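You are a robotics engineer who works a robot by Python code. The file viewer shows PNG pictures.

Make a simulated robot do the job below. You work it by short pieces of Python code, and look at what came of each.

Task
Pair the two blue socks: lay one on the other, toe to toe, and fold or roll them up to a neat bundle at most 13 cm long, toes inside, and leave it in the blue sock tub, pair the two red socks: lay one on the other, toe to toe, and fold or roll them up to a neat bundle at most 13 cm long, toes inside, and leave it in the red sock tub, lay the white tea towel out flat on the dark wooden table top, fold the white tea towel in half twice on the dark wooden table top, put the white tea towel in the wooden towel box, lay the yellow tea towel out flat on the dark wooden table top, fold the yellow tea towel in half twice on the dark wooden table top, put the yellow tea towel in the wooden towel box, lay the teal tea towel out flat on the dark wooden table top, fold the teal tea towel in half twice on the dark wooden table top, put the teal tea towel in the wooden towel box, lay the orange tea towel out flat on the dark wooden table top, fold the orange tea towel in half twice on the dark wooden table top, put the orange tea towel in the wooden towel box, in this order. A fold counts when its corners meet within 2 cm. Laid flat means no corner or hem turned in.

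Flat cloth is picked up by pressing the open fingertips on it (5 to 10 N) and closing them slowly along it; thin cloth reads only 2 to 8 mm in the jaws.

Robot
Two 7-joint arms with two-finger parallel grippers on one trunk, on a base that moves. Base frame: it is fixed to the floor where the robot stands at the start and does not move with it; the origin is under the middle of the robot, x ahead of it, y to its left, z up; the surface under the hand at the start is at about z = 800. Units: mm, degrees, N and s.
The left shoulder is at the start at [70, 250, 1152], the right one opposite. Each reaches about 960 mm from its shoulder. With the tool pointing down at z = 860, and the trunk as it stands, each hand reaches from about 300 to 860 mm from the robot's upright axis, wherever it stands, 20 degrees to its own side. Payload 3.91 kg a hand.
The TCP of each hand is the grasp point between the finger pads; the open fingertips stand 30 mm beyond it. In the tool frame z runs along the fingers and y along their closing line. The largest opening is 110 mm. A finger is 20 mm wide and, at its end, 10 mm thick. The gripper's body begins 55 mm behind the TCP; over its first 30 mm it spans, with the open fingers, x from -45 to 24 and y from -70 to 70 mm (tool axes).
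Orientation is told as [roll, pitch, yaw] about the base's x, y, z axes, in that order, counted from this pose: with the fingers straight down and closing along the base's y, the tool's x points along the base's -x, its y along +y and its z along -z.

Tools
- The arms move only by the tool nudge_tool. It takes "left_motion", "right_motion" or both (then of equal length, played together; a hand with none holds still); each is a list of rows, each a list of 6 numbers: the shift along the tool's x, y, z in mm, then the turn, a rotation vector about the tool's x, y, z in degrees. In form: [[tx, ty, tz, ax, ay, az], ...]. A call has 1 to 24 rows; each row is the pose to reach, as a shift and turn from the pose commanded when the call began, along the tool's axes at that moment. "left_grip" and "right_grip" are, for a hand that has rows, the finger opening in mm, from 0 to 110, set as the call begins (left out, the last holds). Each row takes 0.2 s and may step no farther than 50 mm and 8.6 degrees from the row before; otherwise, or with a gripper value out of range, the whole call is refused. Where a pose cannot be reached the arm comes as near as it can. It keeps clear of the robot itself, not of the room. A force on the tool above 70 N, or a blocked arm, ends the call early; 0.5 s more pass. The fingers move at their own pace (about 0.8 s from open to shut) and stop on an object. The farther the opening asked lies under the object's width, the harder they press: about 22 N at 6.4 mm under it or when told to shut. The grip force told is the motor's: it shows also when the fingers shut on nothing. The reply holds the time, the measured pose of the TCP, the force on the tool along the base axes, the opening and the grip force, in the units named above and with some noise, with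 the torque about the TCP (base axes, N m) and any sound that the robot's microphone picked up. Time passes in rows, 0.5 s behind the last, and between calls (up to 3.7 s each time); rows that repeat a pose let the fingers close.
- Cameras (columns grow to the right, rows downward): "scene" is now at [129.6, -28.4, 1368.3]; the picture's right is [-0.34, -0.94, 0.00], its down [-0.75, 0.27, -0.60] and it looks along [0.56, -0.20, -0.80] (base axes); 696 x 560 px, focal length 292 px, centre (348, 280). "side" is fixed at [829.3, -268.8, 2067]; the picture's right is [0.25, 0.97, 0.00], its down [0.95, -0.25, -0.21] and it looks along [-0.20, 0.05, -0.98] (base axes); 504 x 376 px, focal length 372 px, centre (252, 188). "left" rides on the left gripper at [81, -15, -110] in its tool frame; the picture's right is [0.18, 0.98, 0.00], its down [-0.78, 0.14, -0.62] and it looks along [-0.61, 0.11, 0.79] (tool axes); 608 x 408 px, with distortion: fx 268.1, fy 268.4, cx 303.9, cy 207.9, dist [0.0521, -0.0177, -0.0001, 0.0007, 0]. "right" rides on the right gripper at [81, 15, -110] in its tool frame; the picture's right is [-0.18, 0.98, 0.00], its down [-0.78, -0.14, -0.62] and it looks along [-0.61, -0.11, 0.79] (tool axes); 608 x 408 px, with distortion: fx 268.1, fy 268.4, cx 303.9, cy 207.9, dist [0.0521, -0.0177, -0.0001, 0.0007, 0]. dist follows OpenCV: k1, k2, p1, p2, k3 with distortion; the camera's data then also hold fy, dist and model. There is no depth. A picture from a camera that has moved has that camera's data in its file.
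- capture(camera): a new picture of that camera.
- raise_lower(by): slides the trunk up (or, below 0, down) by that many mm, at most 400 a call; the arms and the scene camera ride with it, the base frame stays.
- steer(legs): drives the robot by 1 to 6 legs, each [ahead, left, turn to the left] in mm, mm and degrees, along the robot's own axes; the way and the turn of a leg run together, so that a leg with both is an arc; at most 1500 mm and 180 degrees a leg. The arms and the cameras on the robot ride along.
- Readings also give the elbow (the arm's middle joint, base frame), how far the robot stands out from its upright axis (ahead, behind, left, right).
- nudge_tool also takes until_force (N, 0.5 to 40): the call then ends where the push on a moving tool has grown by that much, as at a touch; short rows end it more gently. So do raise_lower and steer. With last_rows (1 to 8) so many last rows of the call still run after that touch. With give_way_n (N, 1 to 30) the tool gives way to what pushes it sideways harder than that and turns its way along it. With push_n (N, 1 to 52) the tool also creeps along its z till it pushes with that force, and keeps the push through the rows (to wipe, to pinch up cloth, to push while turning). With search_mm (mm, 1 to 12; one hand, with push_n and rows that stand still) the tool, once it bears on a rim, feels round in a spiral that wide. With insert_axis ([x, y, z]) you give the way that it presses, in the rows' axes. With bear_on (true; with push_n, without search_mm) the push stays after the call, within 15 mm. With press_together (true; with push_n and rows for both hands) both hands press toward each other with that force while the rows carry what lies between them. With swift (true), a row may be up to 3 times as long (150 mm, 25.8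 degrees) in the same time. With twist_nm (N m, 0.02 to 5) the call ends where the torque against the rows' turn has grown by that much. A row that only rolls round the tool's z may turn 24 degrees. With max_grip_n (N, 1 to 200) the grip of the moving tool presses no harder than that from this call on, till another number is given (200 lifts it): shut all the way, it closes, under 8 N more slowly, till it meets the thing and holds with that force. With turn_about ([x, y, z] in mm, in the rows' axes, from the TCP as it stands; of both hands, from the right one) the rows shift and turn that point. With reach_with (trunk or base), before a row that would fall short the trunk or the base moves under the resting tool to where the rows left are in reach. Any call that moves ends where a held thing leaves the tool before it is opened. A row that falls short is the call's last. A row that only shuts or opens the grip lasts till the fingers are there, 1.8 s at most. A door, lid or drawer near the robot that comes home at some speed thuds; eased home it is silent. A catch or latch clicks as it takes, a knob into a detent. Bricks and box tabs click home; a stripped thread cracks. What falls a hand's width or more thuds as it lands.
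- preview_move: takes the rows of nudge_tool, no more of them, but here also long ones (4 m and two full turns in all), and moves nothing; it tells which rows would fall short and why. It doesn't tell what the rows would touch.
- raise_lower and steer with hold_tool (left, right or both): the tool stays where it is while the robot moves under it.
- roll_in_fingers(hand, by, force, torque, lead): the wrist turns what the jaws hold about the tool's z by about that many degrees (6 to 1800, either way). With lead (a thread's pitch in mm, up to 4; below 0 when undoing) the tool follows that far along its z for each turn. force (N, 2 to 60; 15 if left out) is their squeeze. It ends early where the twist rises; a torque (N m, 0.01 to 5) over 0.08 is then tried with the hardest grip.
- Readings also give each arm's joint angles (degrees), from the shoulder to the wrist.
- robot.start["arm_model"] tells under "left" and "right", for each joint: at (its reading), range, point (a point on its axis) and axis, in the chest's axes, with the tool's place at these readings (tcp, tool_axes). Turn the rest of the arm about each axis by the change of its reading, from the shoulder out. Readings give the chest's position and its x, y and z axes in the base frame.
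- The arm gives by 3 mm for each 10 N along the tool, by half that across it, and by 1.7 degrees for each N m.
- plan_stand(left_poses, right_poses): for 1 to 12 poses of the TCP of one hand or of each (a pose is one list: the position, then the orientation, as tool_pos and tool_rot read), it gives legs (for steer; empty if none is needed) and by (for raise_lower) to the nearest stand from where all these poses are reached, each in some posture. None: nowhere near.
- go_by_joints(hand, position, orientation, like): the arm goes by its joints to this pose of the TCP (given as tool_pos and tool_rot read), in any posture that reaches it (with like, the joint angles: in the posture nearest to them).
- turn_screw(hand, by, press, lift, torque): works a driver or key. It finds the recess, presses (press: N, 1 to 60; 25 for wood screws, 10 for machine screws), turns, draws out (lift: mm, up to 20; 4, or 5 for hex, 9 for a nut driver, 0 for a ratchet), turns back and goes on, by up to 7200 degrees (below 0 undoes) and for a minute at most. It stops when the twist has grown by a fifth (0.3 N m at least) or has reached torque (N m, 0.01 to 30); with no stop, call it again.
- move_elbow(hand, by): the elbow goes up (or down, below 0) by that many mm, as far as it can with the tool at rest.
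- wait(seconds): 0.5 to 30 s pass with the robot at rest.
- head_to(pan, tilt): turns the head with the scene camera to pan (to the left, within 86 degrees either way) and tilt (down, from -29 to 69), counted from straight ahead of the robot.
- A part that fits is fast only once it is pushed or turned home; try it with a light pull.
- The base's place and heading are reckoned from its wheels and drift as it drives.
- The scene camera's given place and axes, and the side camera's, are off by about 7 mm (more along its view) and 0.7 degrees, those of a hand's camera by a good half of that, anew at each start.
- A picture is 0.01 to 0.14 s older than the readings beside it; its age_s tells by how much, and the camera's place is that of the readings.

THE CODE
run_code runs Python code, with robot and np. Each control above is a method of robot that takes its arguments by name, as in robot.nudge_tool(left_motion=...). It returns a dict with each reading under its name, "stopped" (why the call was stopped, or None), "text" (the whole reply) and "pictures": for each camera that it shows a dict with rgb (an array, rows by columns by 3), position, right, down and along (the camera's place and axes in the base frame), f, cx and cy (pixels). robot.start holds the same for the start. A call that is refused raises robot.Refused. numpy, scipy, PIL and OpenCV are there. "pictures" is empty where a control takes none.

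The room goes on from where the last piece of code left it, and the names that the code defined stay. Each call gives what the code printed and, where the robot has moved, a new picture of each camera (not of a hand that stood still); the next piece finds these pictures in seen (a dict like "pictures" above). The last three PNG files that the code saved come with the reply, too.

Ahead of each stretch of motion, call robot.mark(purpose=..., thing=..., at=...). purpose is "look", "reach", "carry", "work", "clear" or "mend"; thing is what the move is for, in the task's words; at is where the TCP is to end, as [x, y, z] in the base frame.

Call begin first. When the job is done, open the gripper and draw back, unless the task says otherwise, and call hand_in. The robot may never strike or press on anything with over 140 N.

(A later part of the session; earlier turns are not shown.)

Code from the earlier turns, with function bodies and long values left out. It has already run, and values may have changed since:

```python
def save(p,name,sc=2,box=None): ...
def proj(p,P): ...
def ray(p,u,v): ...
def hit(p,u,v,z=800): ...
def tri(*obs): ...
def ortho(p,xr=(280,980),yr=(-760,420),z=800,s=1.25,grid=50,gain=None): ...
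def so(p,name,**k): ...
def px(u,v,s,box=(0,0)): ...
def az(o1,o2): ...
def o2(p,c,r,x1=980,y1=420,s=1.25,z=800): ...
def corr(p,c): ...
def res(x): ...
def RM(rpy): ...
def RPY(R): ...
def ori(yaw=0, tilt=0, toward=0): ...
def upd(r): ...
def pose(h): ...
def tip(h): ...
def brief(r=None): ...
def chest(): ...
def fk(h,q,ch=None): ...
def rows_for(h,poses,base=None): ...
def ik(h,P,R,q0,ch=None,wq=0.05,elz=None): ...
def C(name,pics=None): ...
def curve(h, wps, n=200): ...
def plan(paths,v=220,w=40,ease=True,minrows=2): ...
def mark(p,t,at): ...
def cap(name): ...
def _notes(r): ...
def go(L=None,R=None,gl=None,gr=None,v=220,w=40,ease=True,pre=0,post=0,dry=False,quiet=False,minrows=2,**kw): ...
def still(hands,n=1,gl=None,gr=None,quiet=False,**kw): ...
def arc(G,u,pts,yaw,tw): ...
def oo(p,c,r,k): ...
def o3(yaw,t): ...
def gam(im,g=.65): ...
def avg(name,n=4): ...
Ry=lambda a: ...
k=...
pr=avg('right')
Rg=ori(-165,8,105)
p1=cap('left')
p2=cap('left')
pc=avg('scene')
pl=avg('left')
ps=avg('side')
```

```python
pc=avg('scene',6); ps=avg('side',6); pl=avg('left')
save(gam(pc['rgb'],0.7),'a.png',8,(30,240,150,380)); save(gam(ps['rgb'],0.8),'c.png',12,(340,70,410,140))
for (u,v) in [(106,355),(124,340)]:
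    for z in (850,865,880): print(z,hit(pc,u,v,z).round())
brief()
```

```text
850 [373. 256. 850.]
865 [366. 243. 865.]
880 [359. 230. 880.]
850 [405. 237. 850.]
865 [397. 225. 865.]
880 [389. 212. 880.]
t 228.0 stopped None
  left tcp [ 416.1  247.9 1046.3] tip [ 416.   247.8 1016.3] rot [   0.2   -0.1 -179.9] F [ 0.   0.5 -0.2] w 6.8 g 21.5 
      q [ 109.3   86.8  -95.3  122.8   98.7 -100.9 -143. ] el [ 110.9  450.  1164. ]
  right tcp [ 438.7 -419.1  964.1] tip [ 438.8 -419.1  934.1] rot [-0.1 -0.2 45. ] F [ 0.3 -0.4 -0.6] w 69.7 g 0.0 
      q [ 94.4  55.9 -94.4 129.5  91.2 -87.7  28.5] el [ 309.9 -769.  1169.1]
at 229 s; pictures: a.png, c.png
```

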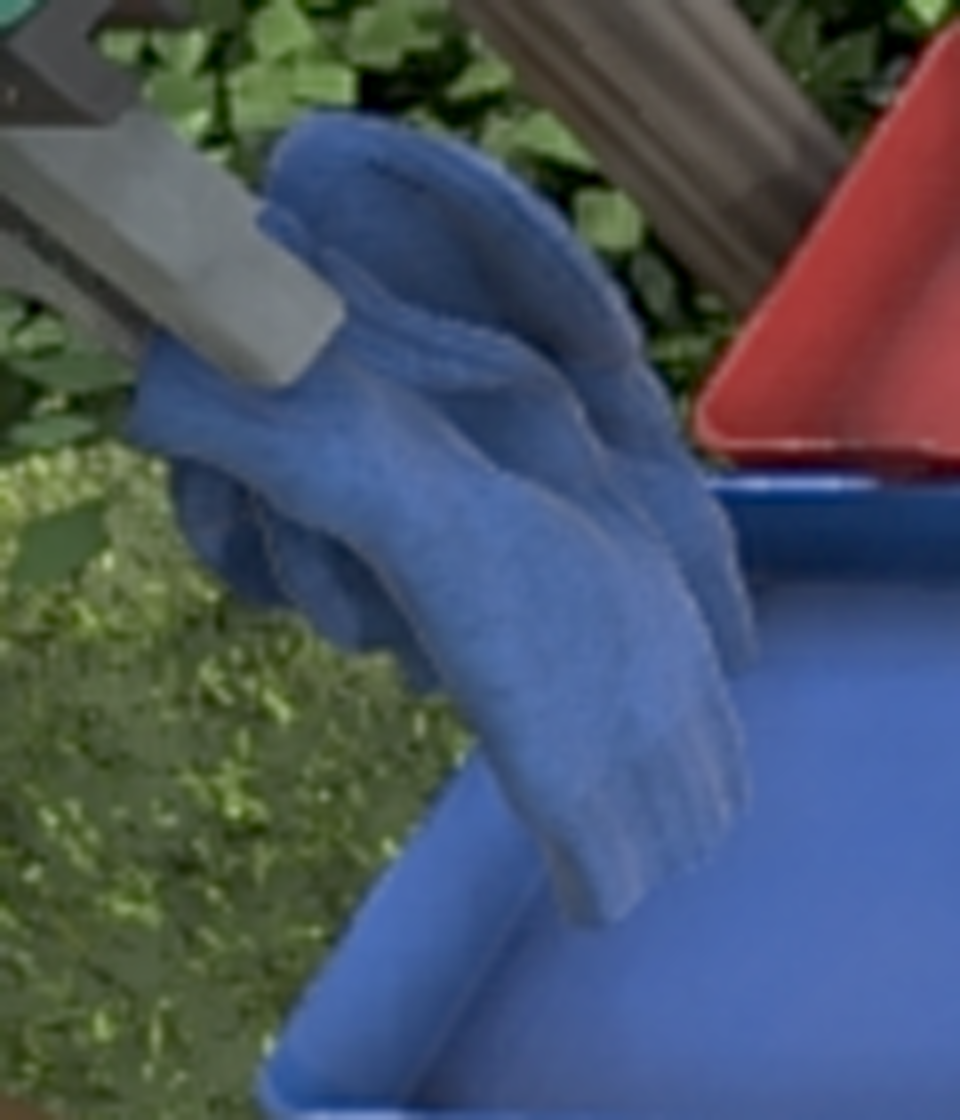

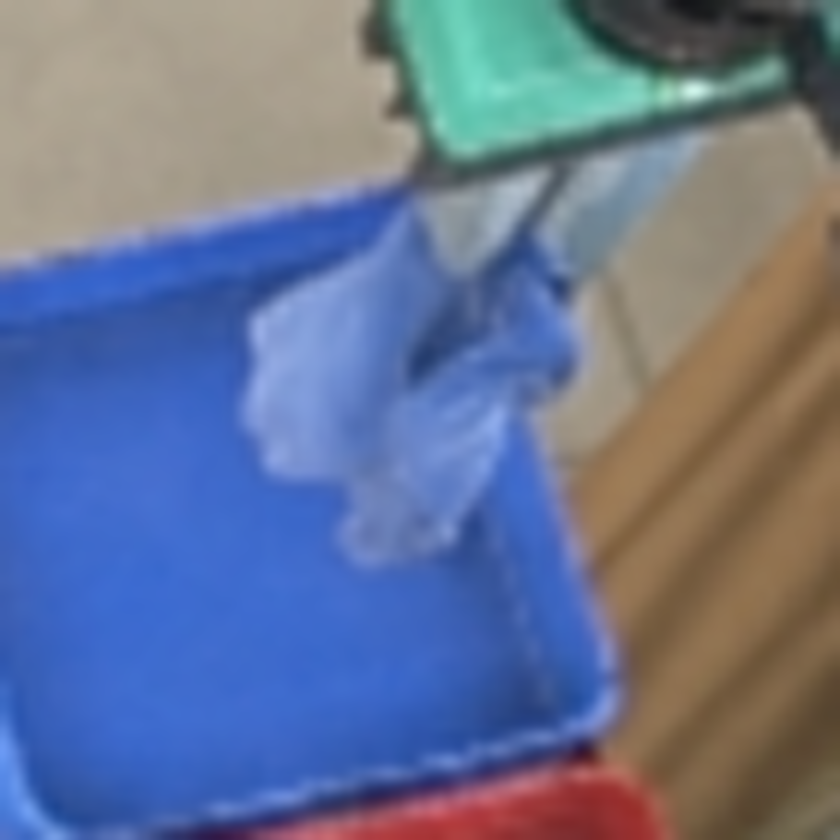

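```python
W1=[((416,268,980),None),((416,254,948),None),((416,216,915),ori(-180,5,90)),((416,172,890),ori(-180,5,90))]
W2=[((416,190,882),ori(-180,12,-90)),((416,220,864),ori(-180,32,-90)),((416,243,840),ori(-180,45,-90))]
r=go(L=W1+W2,v=120,dry=True); print(r['text'][:300])
if 'every row' in r['text']:
    mark('work','blue socks',(416,172,890))
    go(L=W1,v=120)
    pc=avg('scene'); pl=avg('left'); ps=avg('side')
    save(gam(pc['rgb'],0.7),'a.png',7,(50,260,210,400)); save(pl,'b.png',2); save(gam(ps['rgb'],0.8),'c.png',10,(315,70,410,160))
```

```text
15 rows; every row is in reach
every row is in reach
t 232.0 stopped None
  left tcp [415.7 169.3 919.6] tip [415.7 171.9 889.7] rot [  -5.     0.  -179.9] F [-0.1  0.2 -0.6] w 6.8 g 21.9 
      q [ 100.3   76.7 -108.9  130.7   83.   -85.8 -125.7] el [ 180.9  436.1 1165. ]
  right tcp [ 438.6 -419.3  964.1] tip [ 438.7 -419.3  934.1] rot [-0.1 -0.2 45. ] F [ 0.3 -0.5 -0.1] w 69.7 g 0.0 
      q [ 94.5  55.9 -94.3 129.6  91.2 -87.7  28.5] el [ 309.9 -769.  1169.1]
at 232 s; pictures: scene, left, side, a.png, b.png, c.png
```

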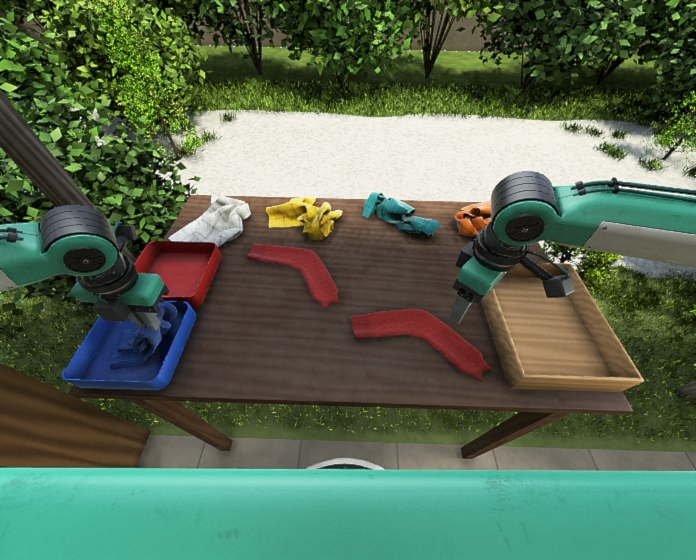

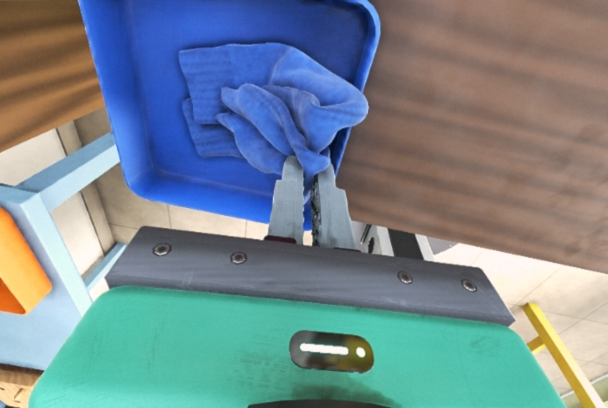

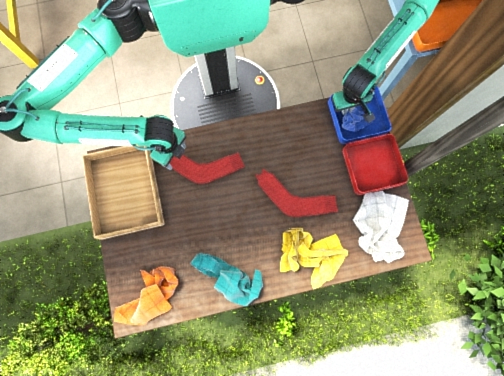

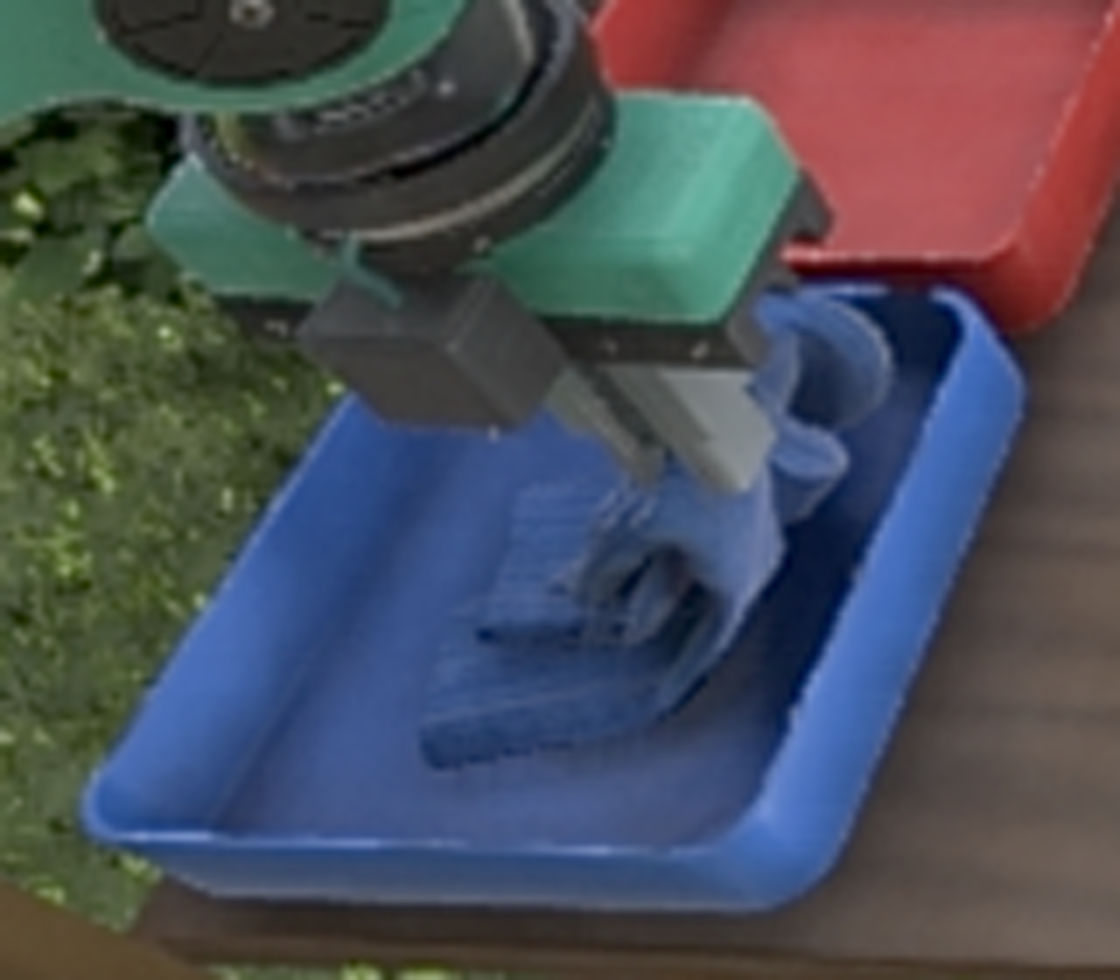

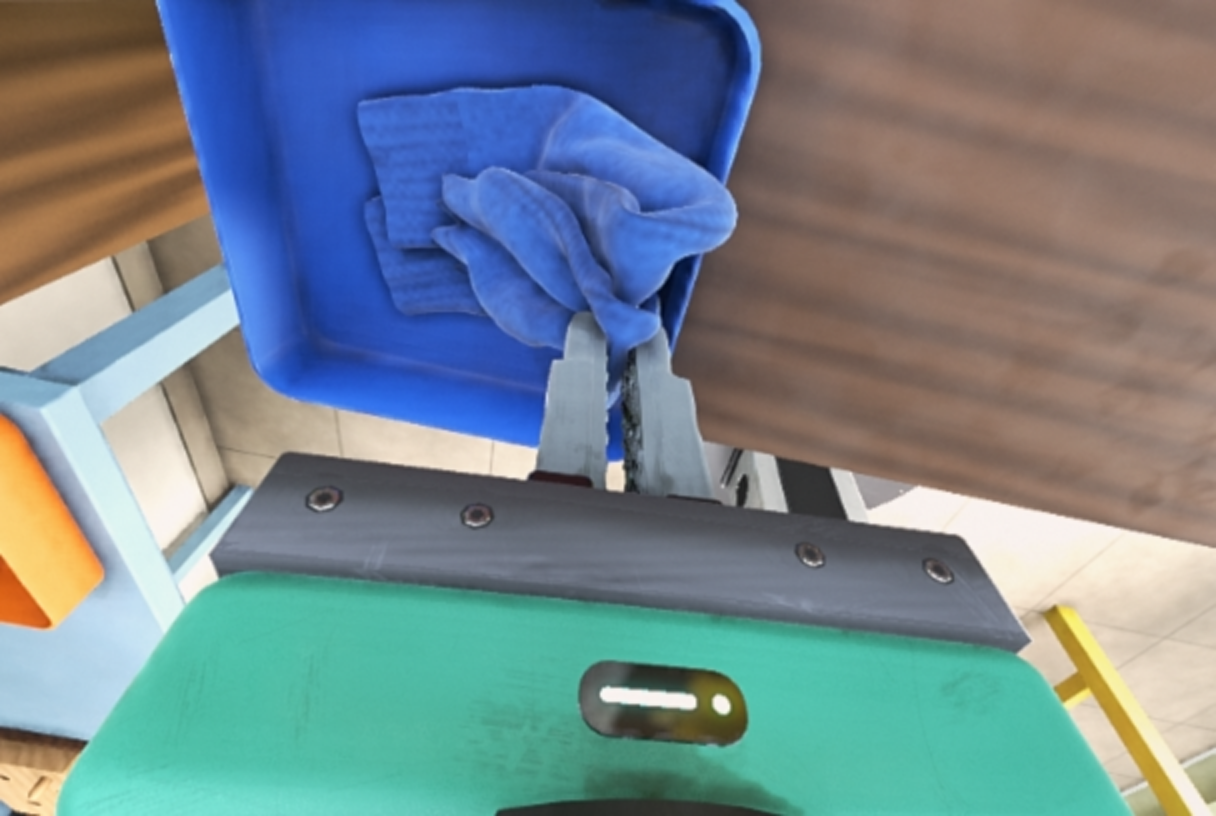

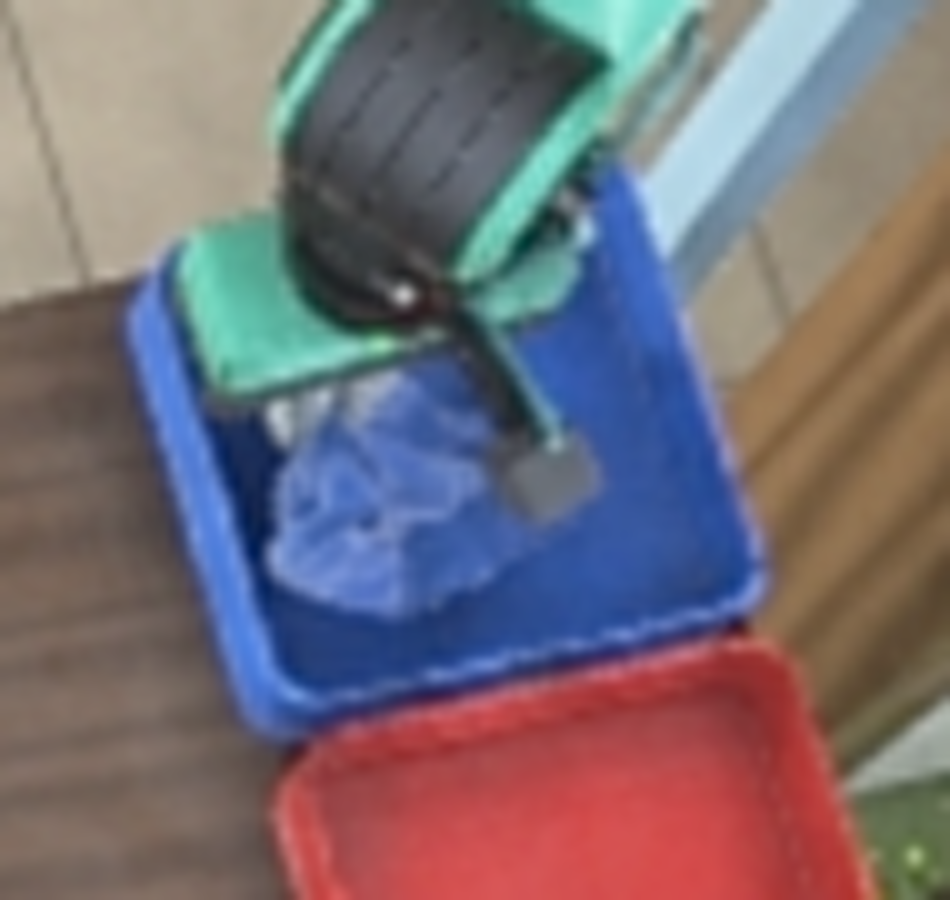

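```python
kb=dict(xr=(320,520),yr=(120,330),s=4.5,z=808,grid=20)
so(pl,'a.png',**kb); so(pc,'b.png',gain=1.5,**kb)
```

```text
at 232 s; pictures: a.png, b.png
```

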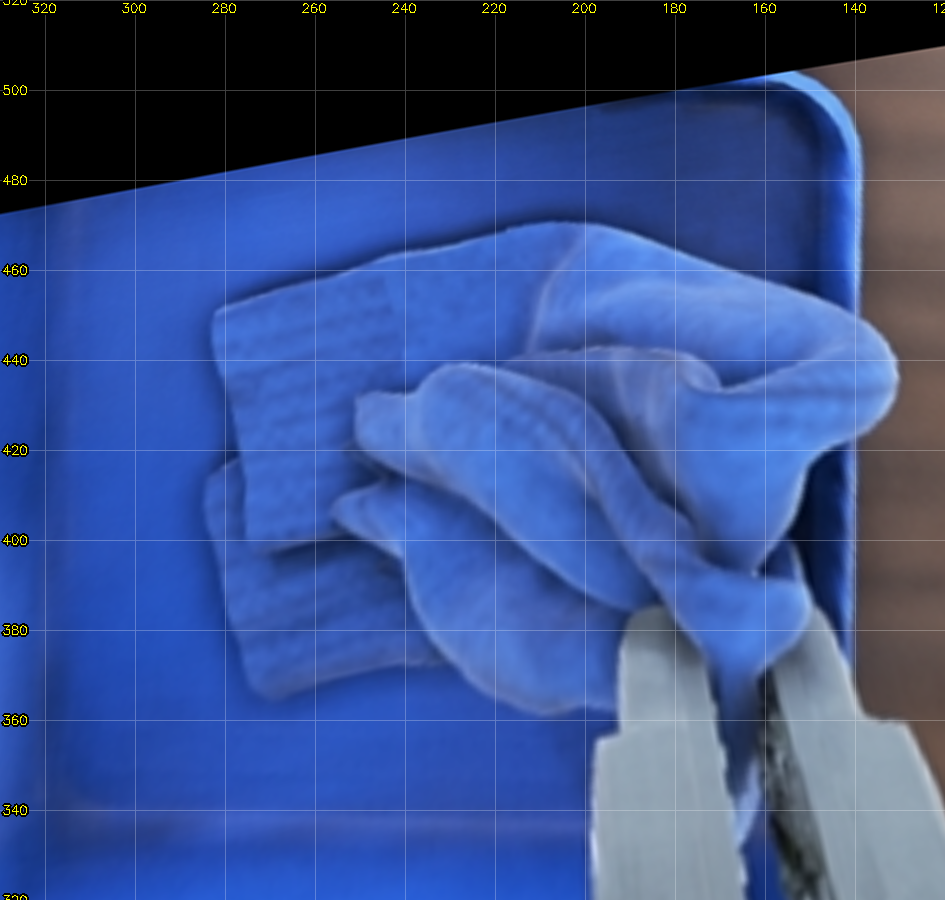

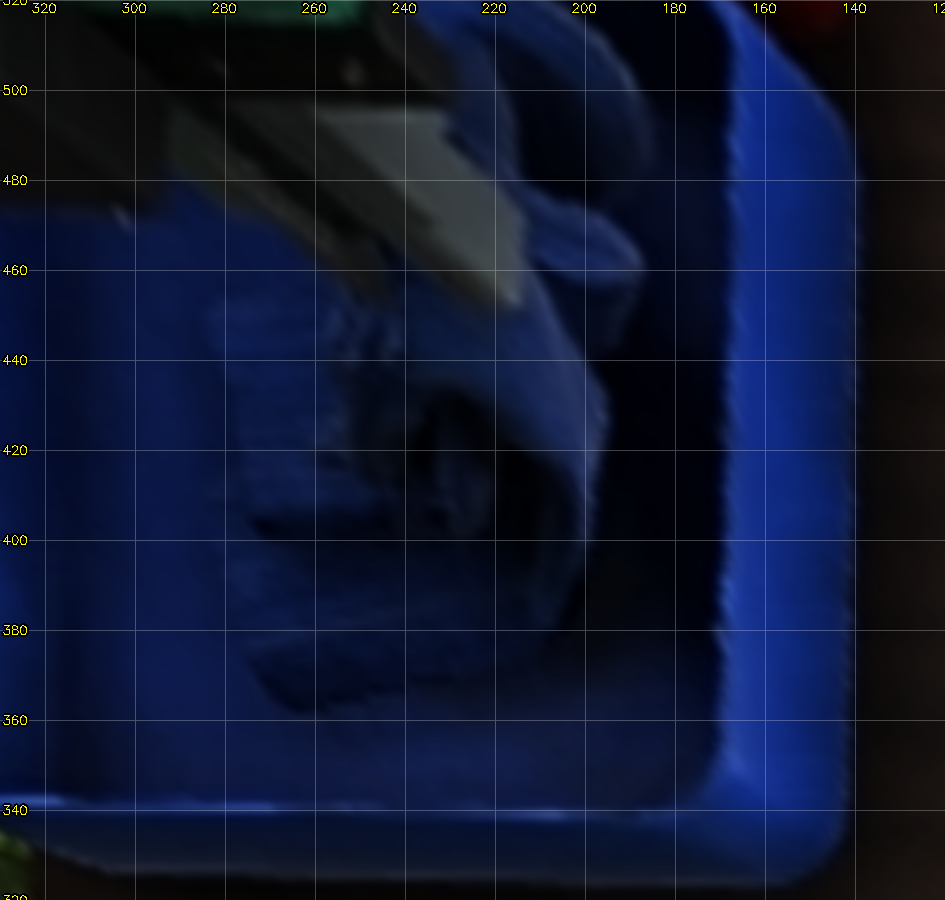

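```python
W2=[((415,150,889),ori(-180,0,90)),((412,175,886),ori(-180,10,-90)),((408,215,868),ori(-180,26,-90)),((405,248,840),ori(-180,38,-90))]
r=go(L=W2,v=110,dry=True); print(r['text'][:300])
if 'every row' in r['text']:
    mark('work','blue socks',(405,248,840))
    go(L=W2,v=110)
    pc=avg('scene'); pl=avg('left'); ps=avg('side')
    save(gam(pc['rgb'],0.7),'a.png',7,(50,260,210,400)); save(pl,'b.png',2); so(pl,'c.png',**{**kb,'z':820})
```

```text
8 rows; every row is in reach
every row is in reach
t 236.8 stopped None
  left tcp [405.5 267.  863.3] tip [405.5 248.5 839.7] rot [ 38.    0.1 179.9] F [-0.4  0.6  0.4] w 6.5 g 21.7 
      q [ -21.1   67.2   18.7  107.3  106.   -86.4 -171.5] el [  35.   422.8 1006. ]
  right tcp [ 438.6 -419.   964.2] tip [ 438.7 -419.   934.2] rot [-0.1 -0.2 45. ] F [ 0.2 -0.4 -0.3] w 69.7 g 0.1 
      q [ 94.1  55.9 -94.  129.5  91.1 -87.9  28.4] el [ 309.9 -769.  1167.1]
at 237 s; pictures: scene, left, side, a.png, b.png, c.png
```

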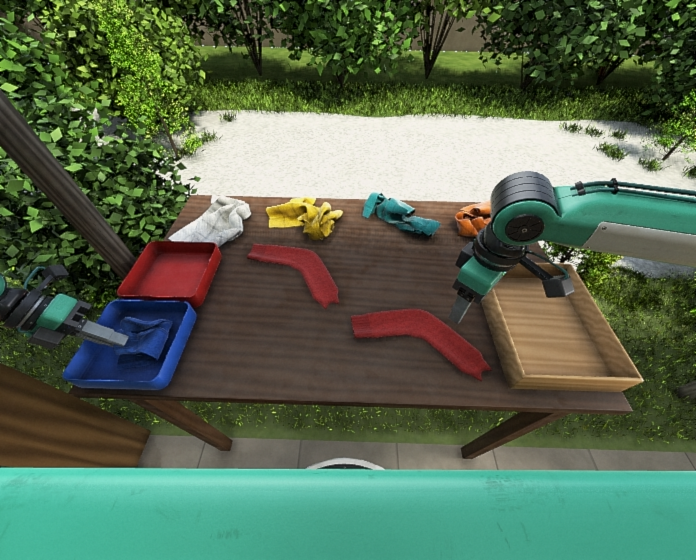

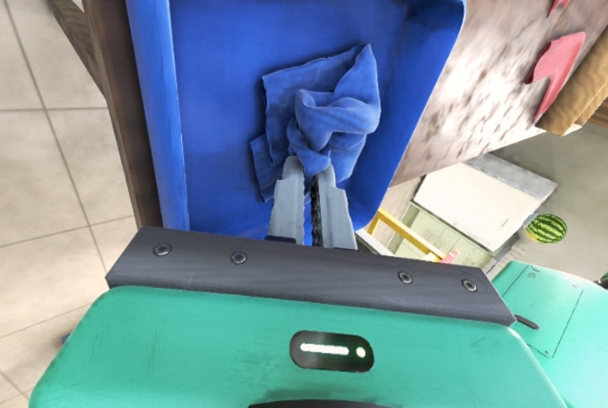

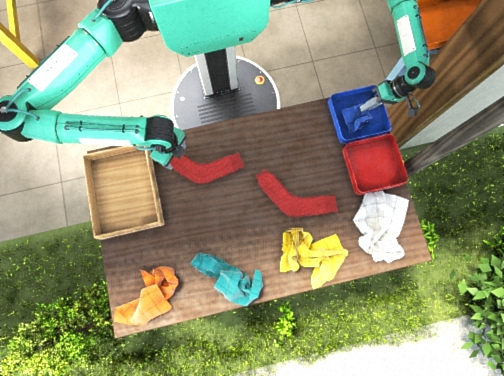

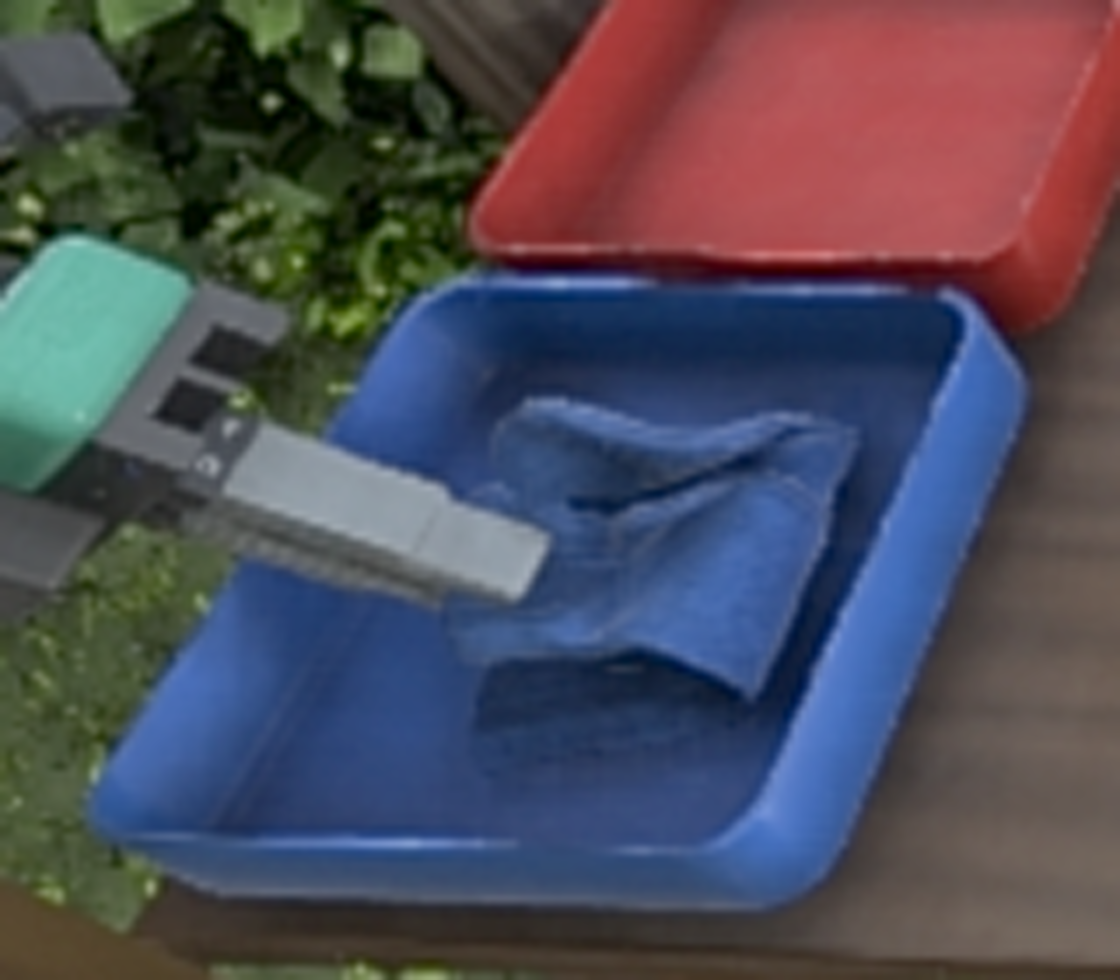

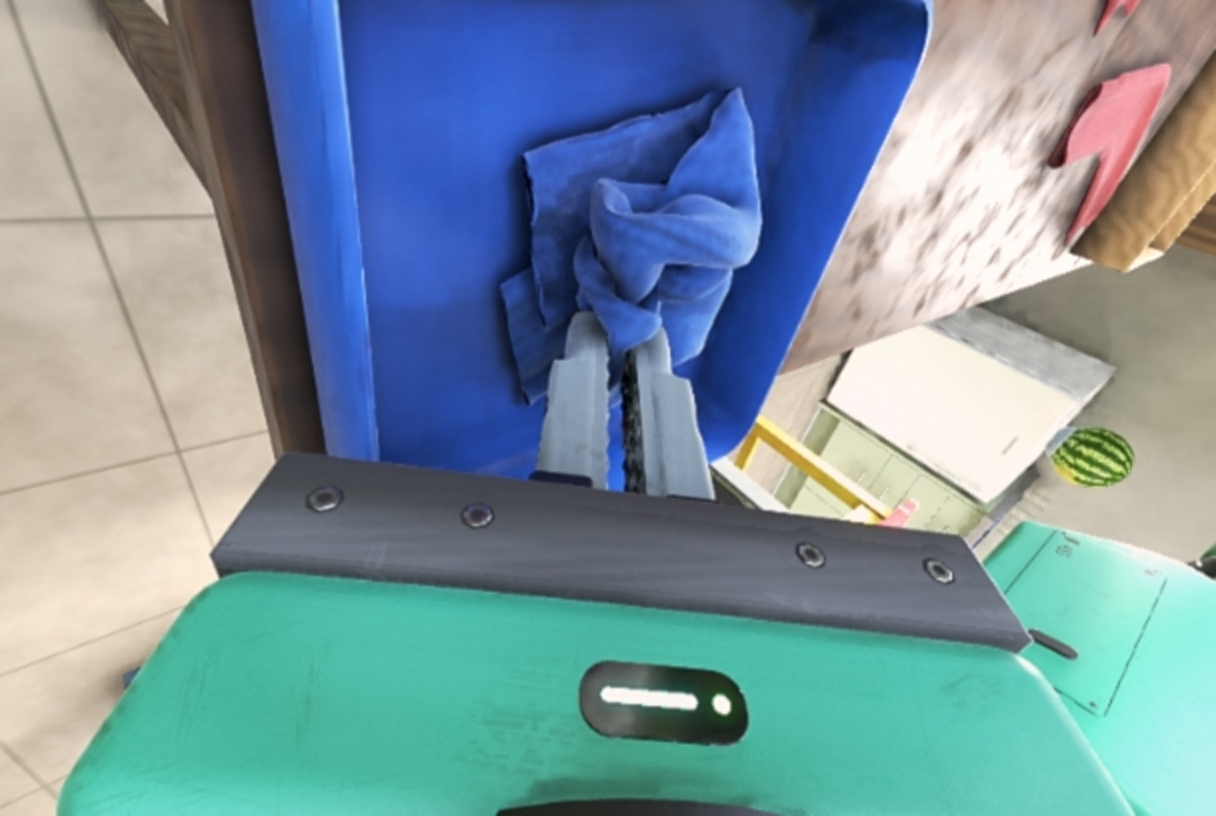

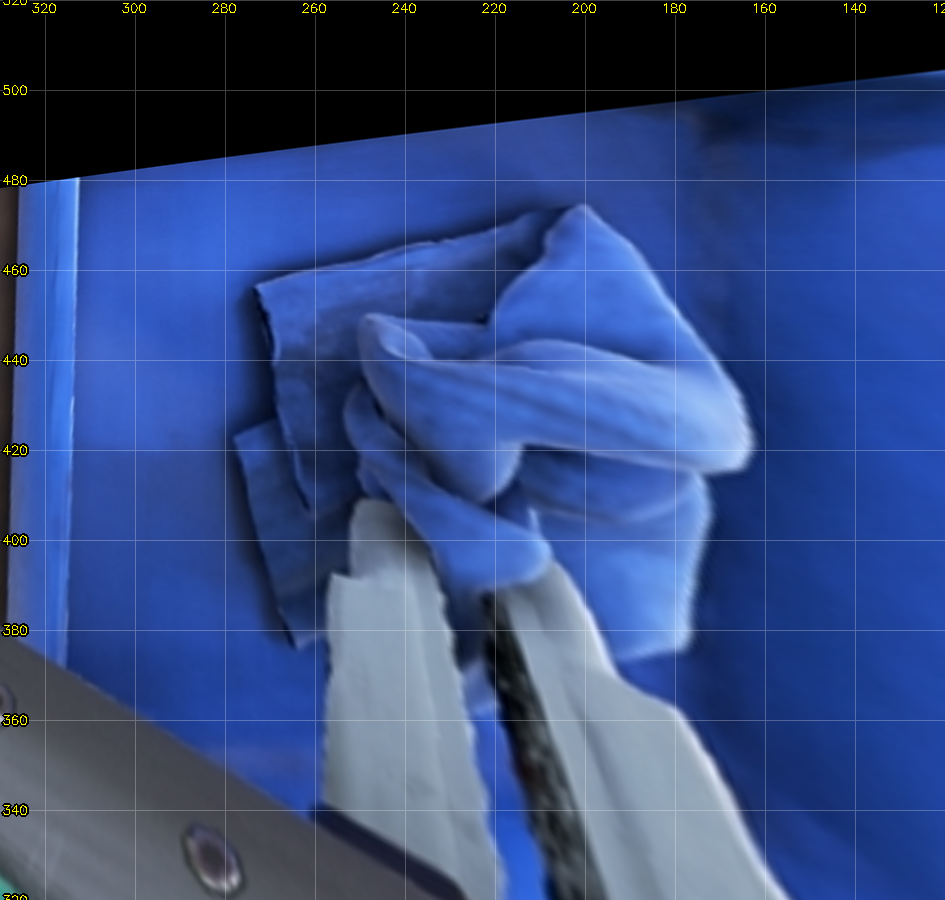

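```python
go(L=[((405,254,833),None)],v=60,quiet=True)
mark('clear','blue socks',(420,265,930))
still(['left'],1,gl=22,quiet=True)
W=[((405,272,858),None),((410,275,895),ori(-178,30,-90)),((430,235,950),ori(-160,12,-90))]
r=go(L=W,v=120,dry=True); print(r['text'][:300])
go(L=W,v=120)
pc=avg('scene'); pl=avg('left'); ps=avg('side')
save(gam(pc['rgb'],0.7),'a.png',7,(50,260,210,400)); save(pl,'b.png',2); so(pl,'c.png',**{**kb,'z':815})
```

```text
8 rows; every row is in reach
every row is in reach
t 246.1 stopped None
  left tcp [428.9 241.2 979.4] tip [428.9 234.8 950.1] rot [  11.5   -4.2 -160.6] F [0.  0.3 0.3] w 22.6 g 0.1 
      q [ -15.8   93.1   16.4  119.5  103.4  -82.8 -130.5] el [  97.1  451.  1173.1]
  right tcp [ 438.6 -419.   964.2] tip [ 438.7 -419.   934.2] rot [-0.1 -0.2 45. ] F [ 0.3 -0.3 -0.1] w 69.7 g 0.0 
      q [ 94.1  55.9 -93.9 129.5  91.1 -87.9  28.5] el [ 309.9 -769.  1167. ]
at 246 s; pictures: scene, left, side, a.png, b.png, c.png
```

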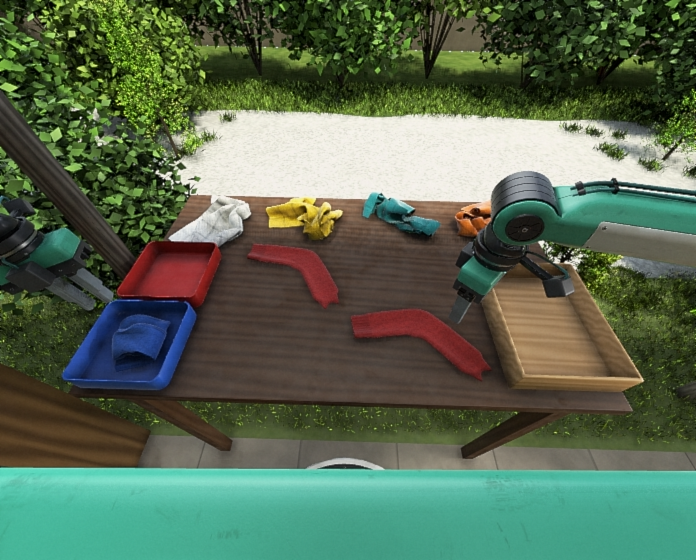

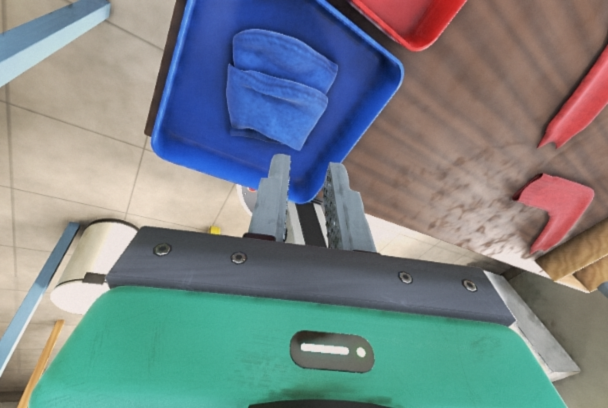

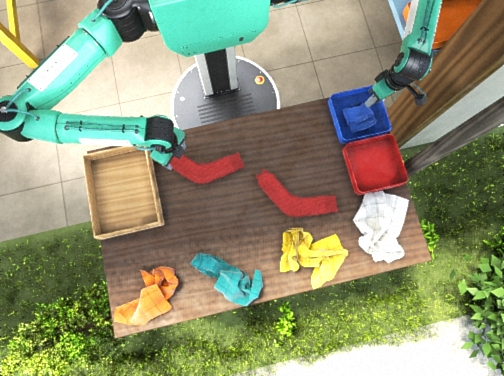

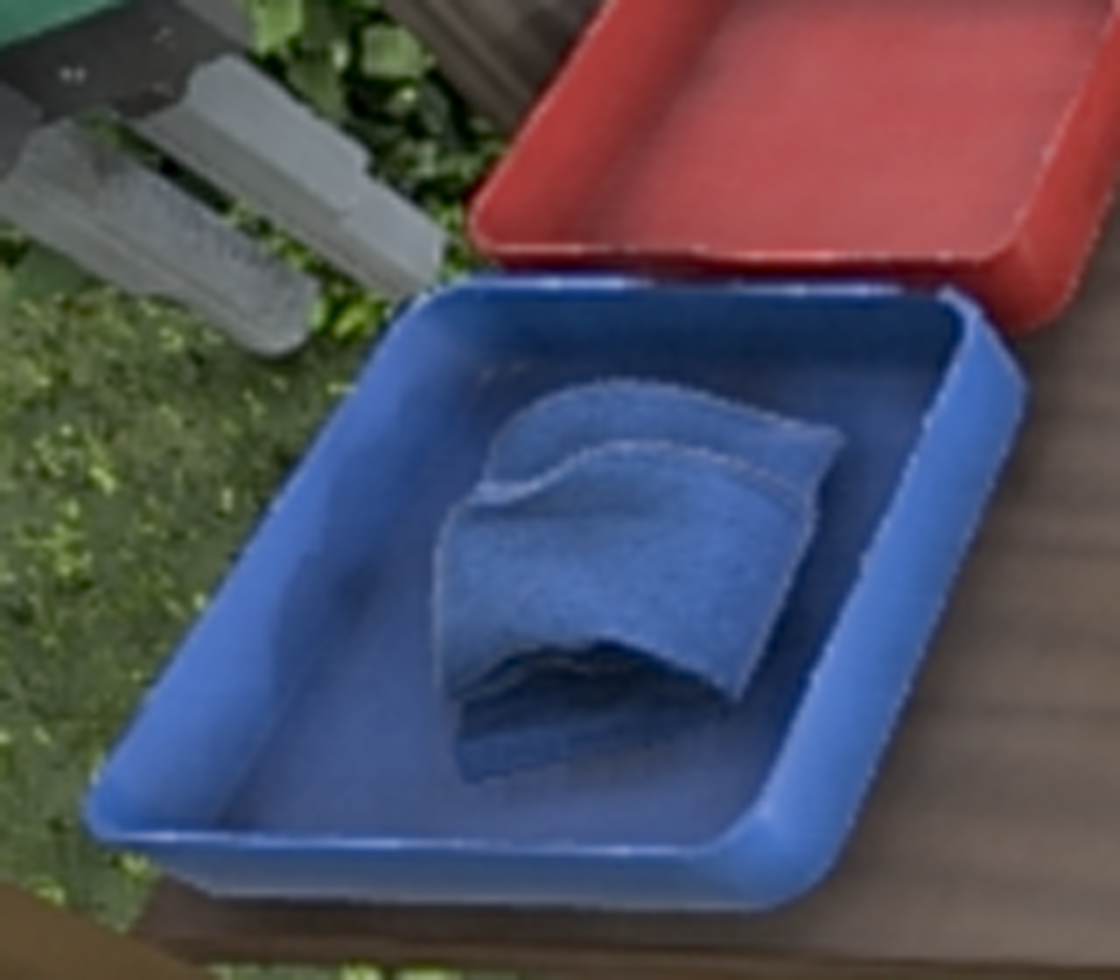

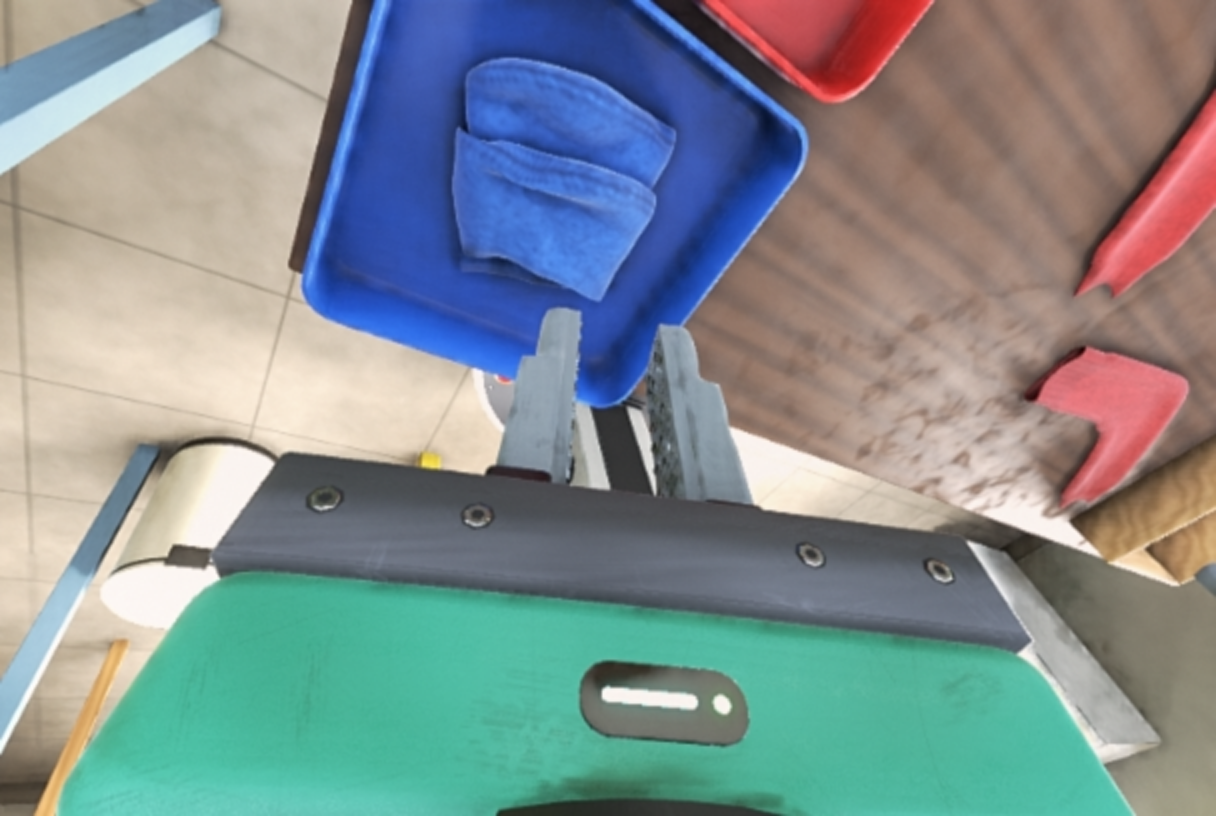

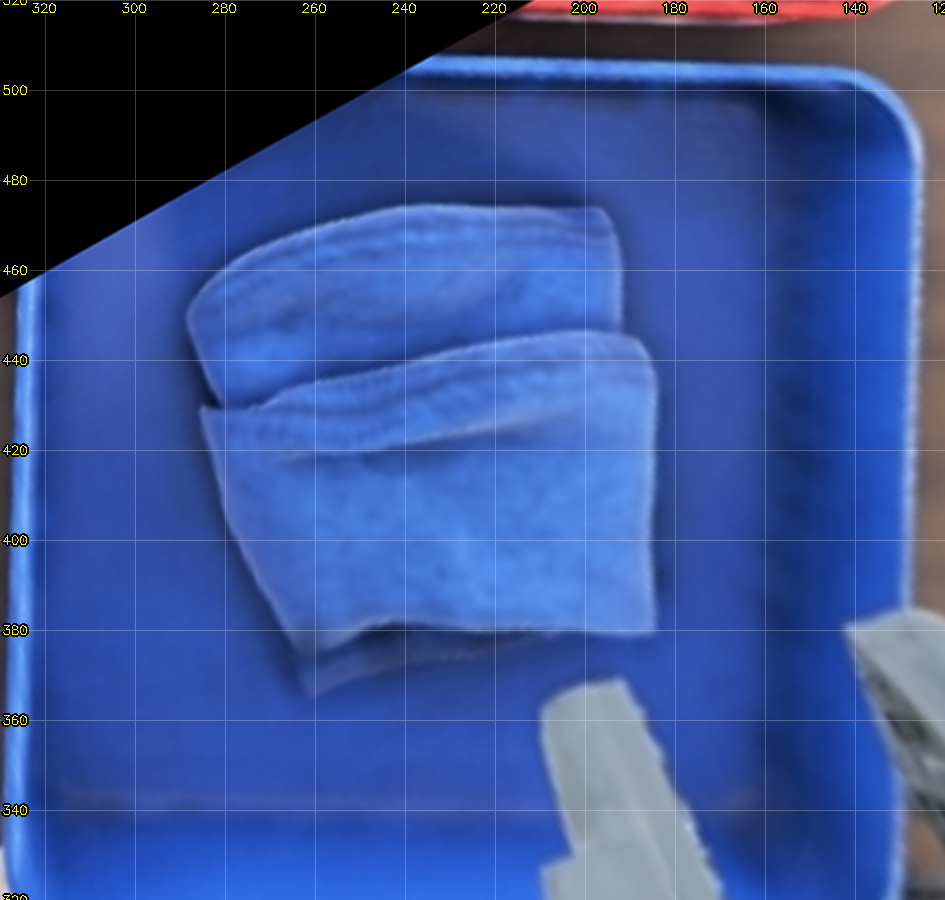

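```python
def T2(a,b): return tri((pc,*px(a[0],a[1],7,(50,260))),(pl,*px(b[0],b[1],2,(0,0))))
pts={'A':T2((843,437),(675,132)),'B':T2((740,702),(598,300)),'C':T2((465,787),(461,272)),'E':T2((447,705),(463,255)),'D':T2((490,470),(466,80))}
for n,p in pts.items(): print(n,p)
save(gam(ps['rgb'],0.8),'a.png',12,(325,85,395,150))
so(ps,'b.png',**{**kb,'z':818})
```

```text
A (array([472.2, 193. , 806.9]), [0.2902639765430362, 0.29026397654308683])
B (array([379.5, 184.5, 813.1]), [0.7144098692932356, 0.7144098692934142])
C (array([358.4, 258.7, 802.2]), [0.4818522153126079, 0.48185221531254047])
E (array([376. , 263.5, 817.8]), [0.6473159325807866, 0.647315932580672])
D (array([450.1, 287.7, 820.3]), [1.4026804964659365, 1.4026804964660597])
at 246 s; pictures: a.png, b.png
```

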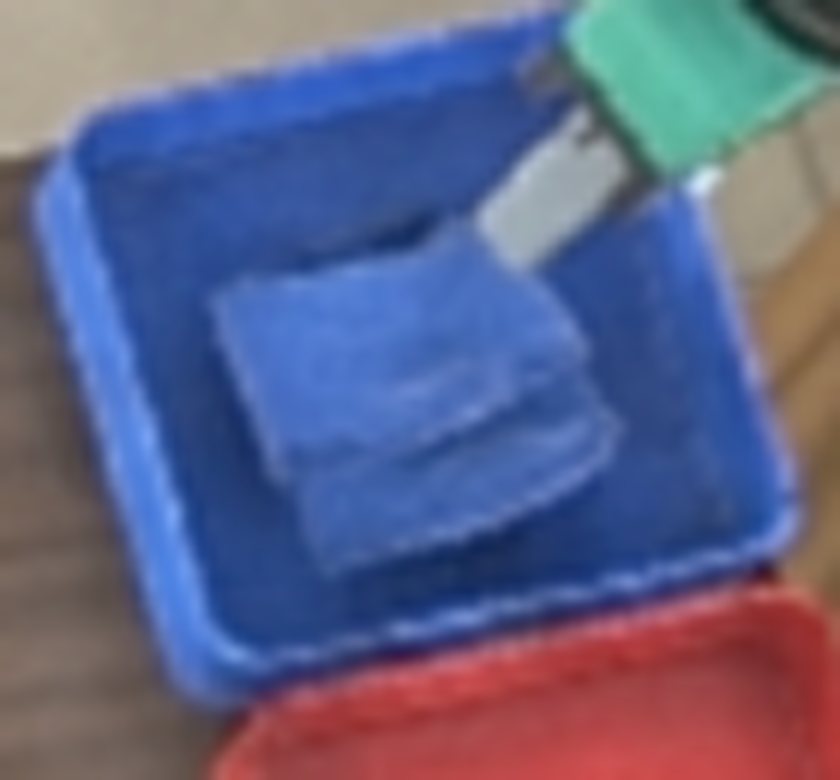

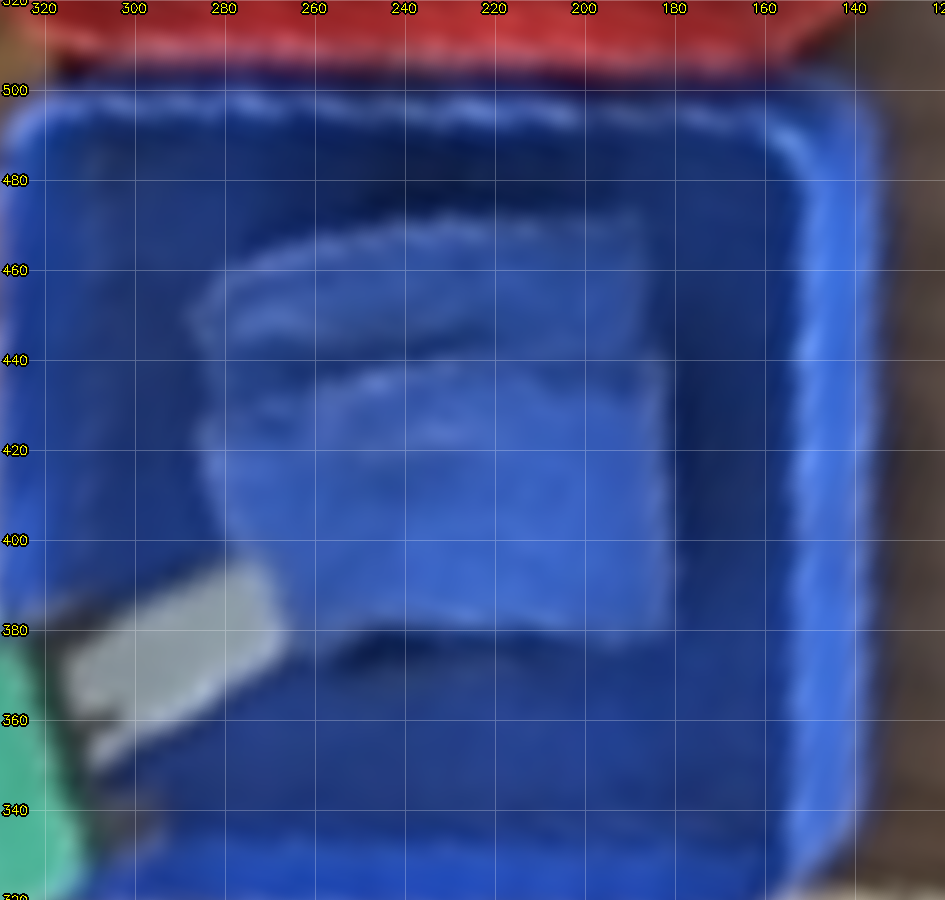

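```python
mark('work','blue socks',(425,203,806))
W=[((427,210,905),ori(-115,4,-90)),((425,203,858),ori(-90,0,0))]
r=go(L=W,v=120,dry=True); print(r['text'][:300])
go(L=W,v=140,w=50,gl=106)
pl=avg('left'); pc=avg('scene')
save(pl,'a.png',2); so(pl,'b.png',**{**kb,'z':810})
```

```text
10 rows; every row is in reach
every row is in reach
t 248.9 stopped None
  left tcp [424.9 202.9 887.8] tip [425.  202.8 857.8] rot [  0.1  -0.2 -90.1] F [0.1 0.2 0.1] w 106.3 g 0.0 
      q [-37.9 112.8  15.2 125.5  91.  -59.4 -44.4] el [ 184.1  418.  1265.9]
  right tcp [ 438.7 -419.3  964.1] tip [ 438.8 -419.3  934.1] rot [-0.1 -0.2 45. ] F [ 0.1 -0.4 -0.3] w 69.7 g 0.2 
      q [ 94.1  56.  -94.  129.6  91.  -87.9  28.5] el [ 310.2 -769.1 1168. ]
at 249 s; pictures: scene, left, side, a.png, b.png
```

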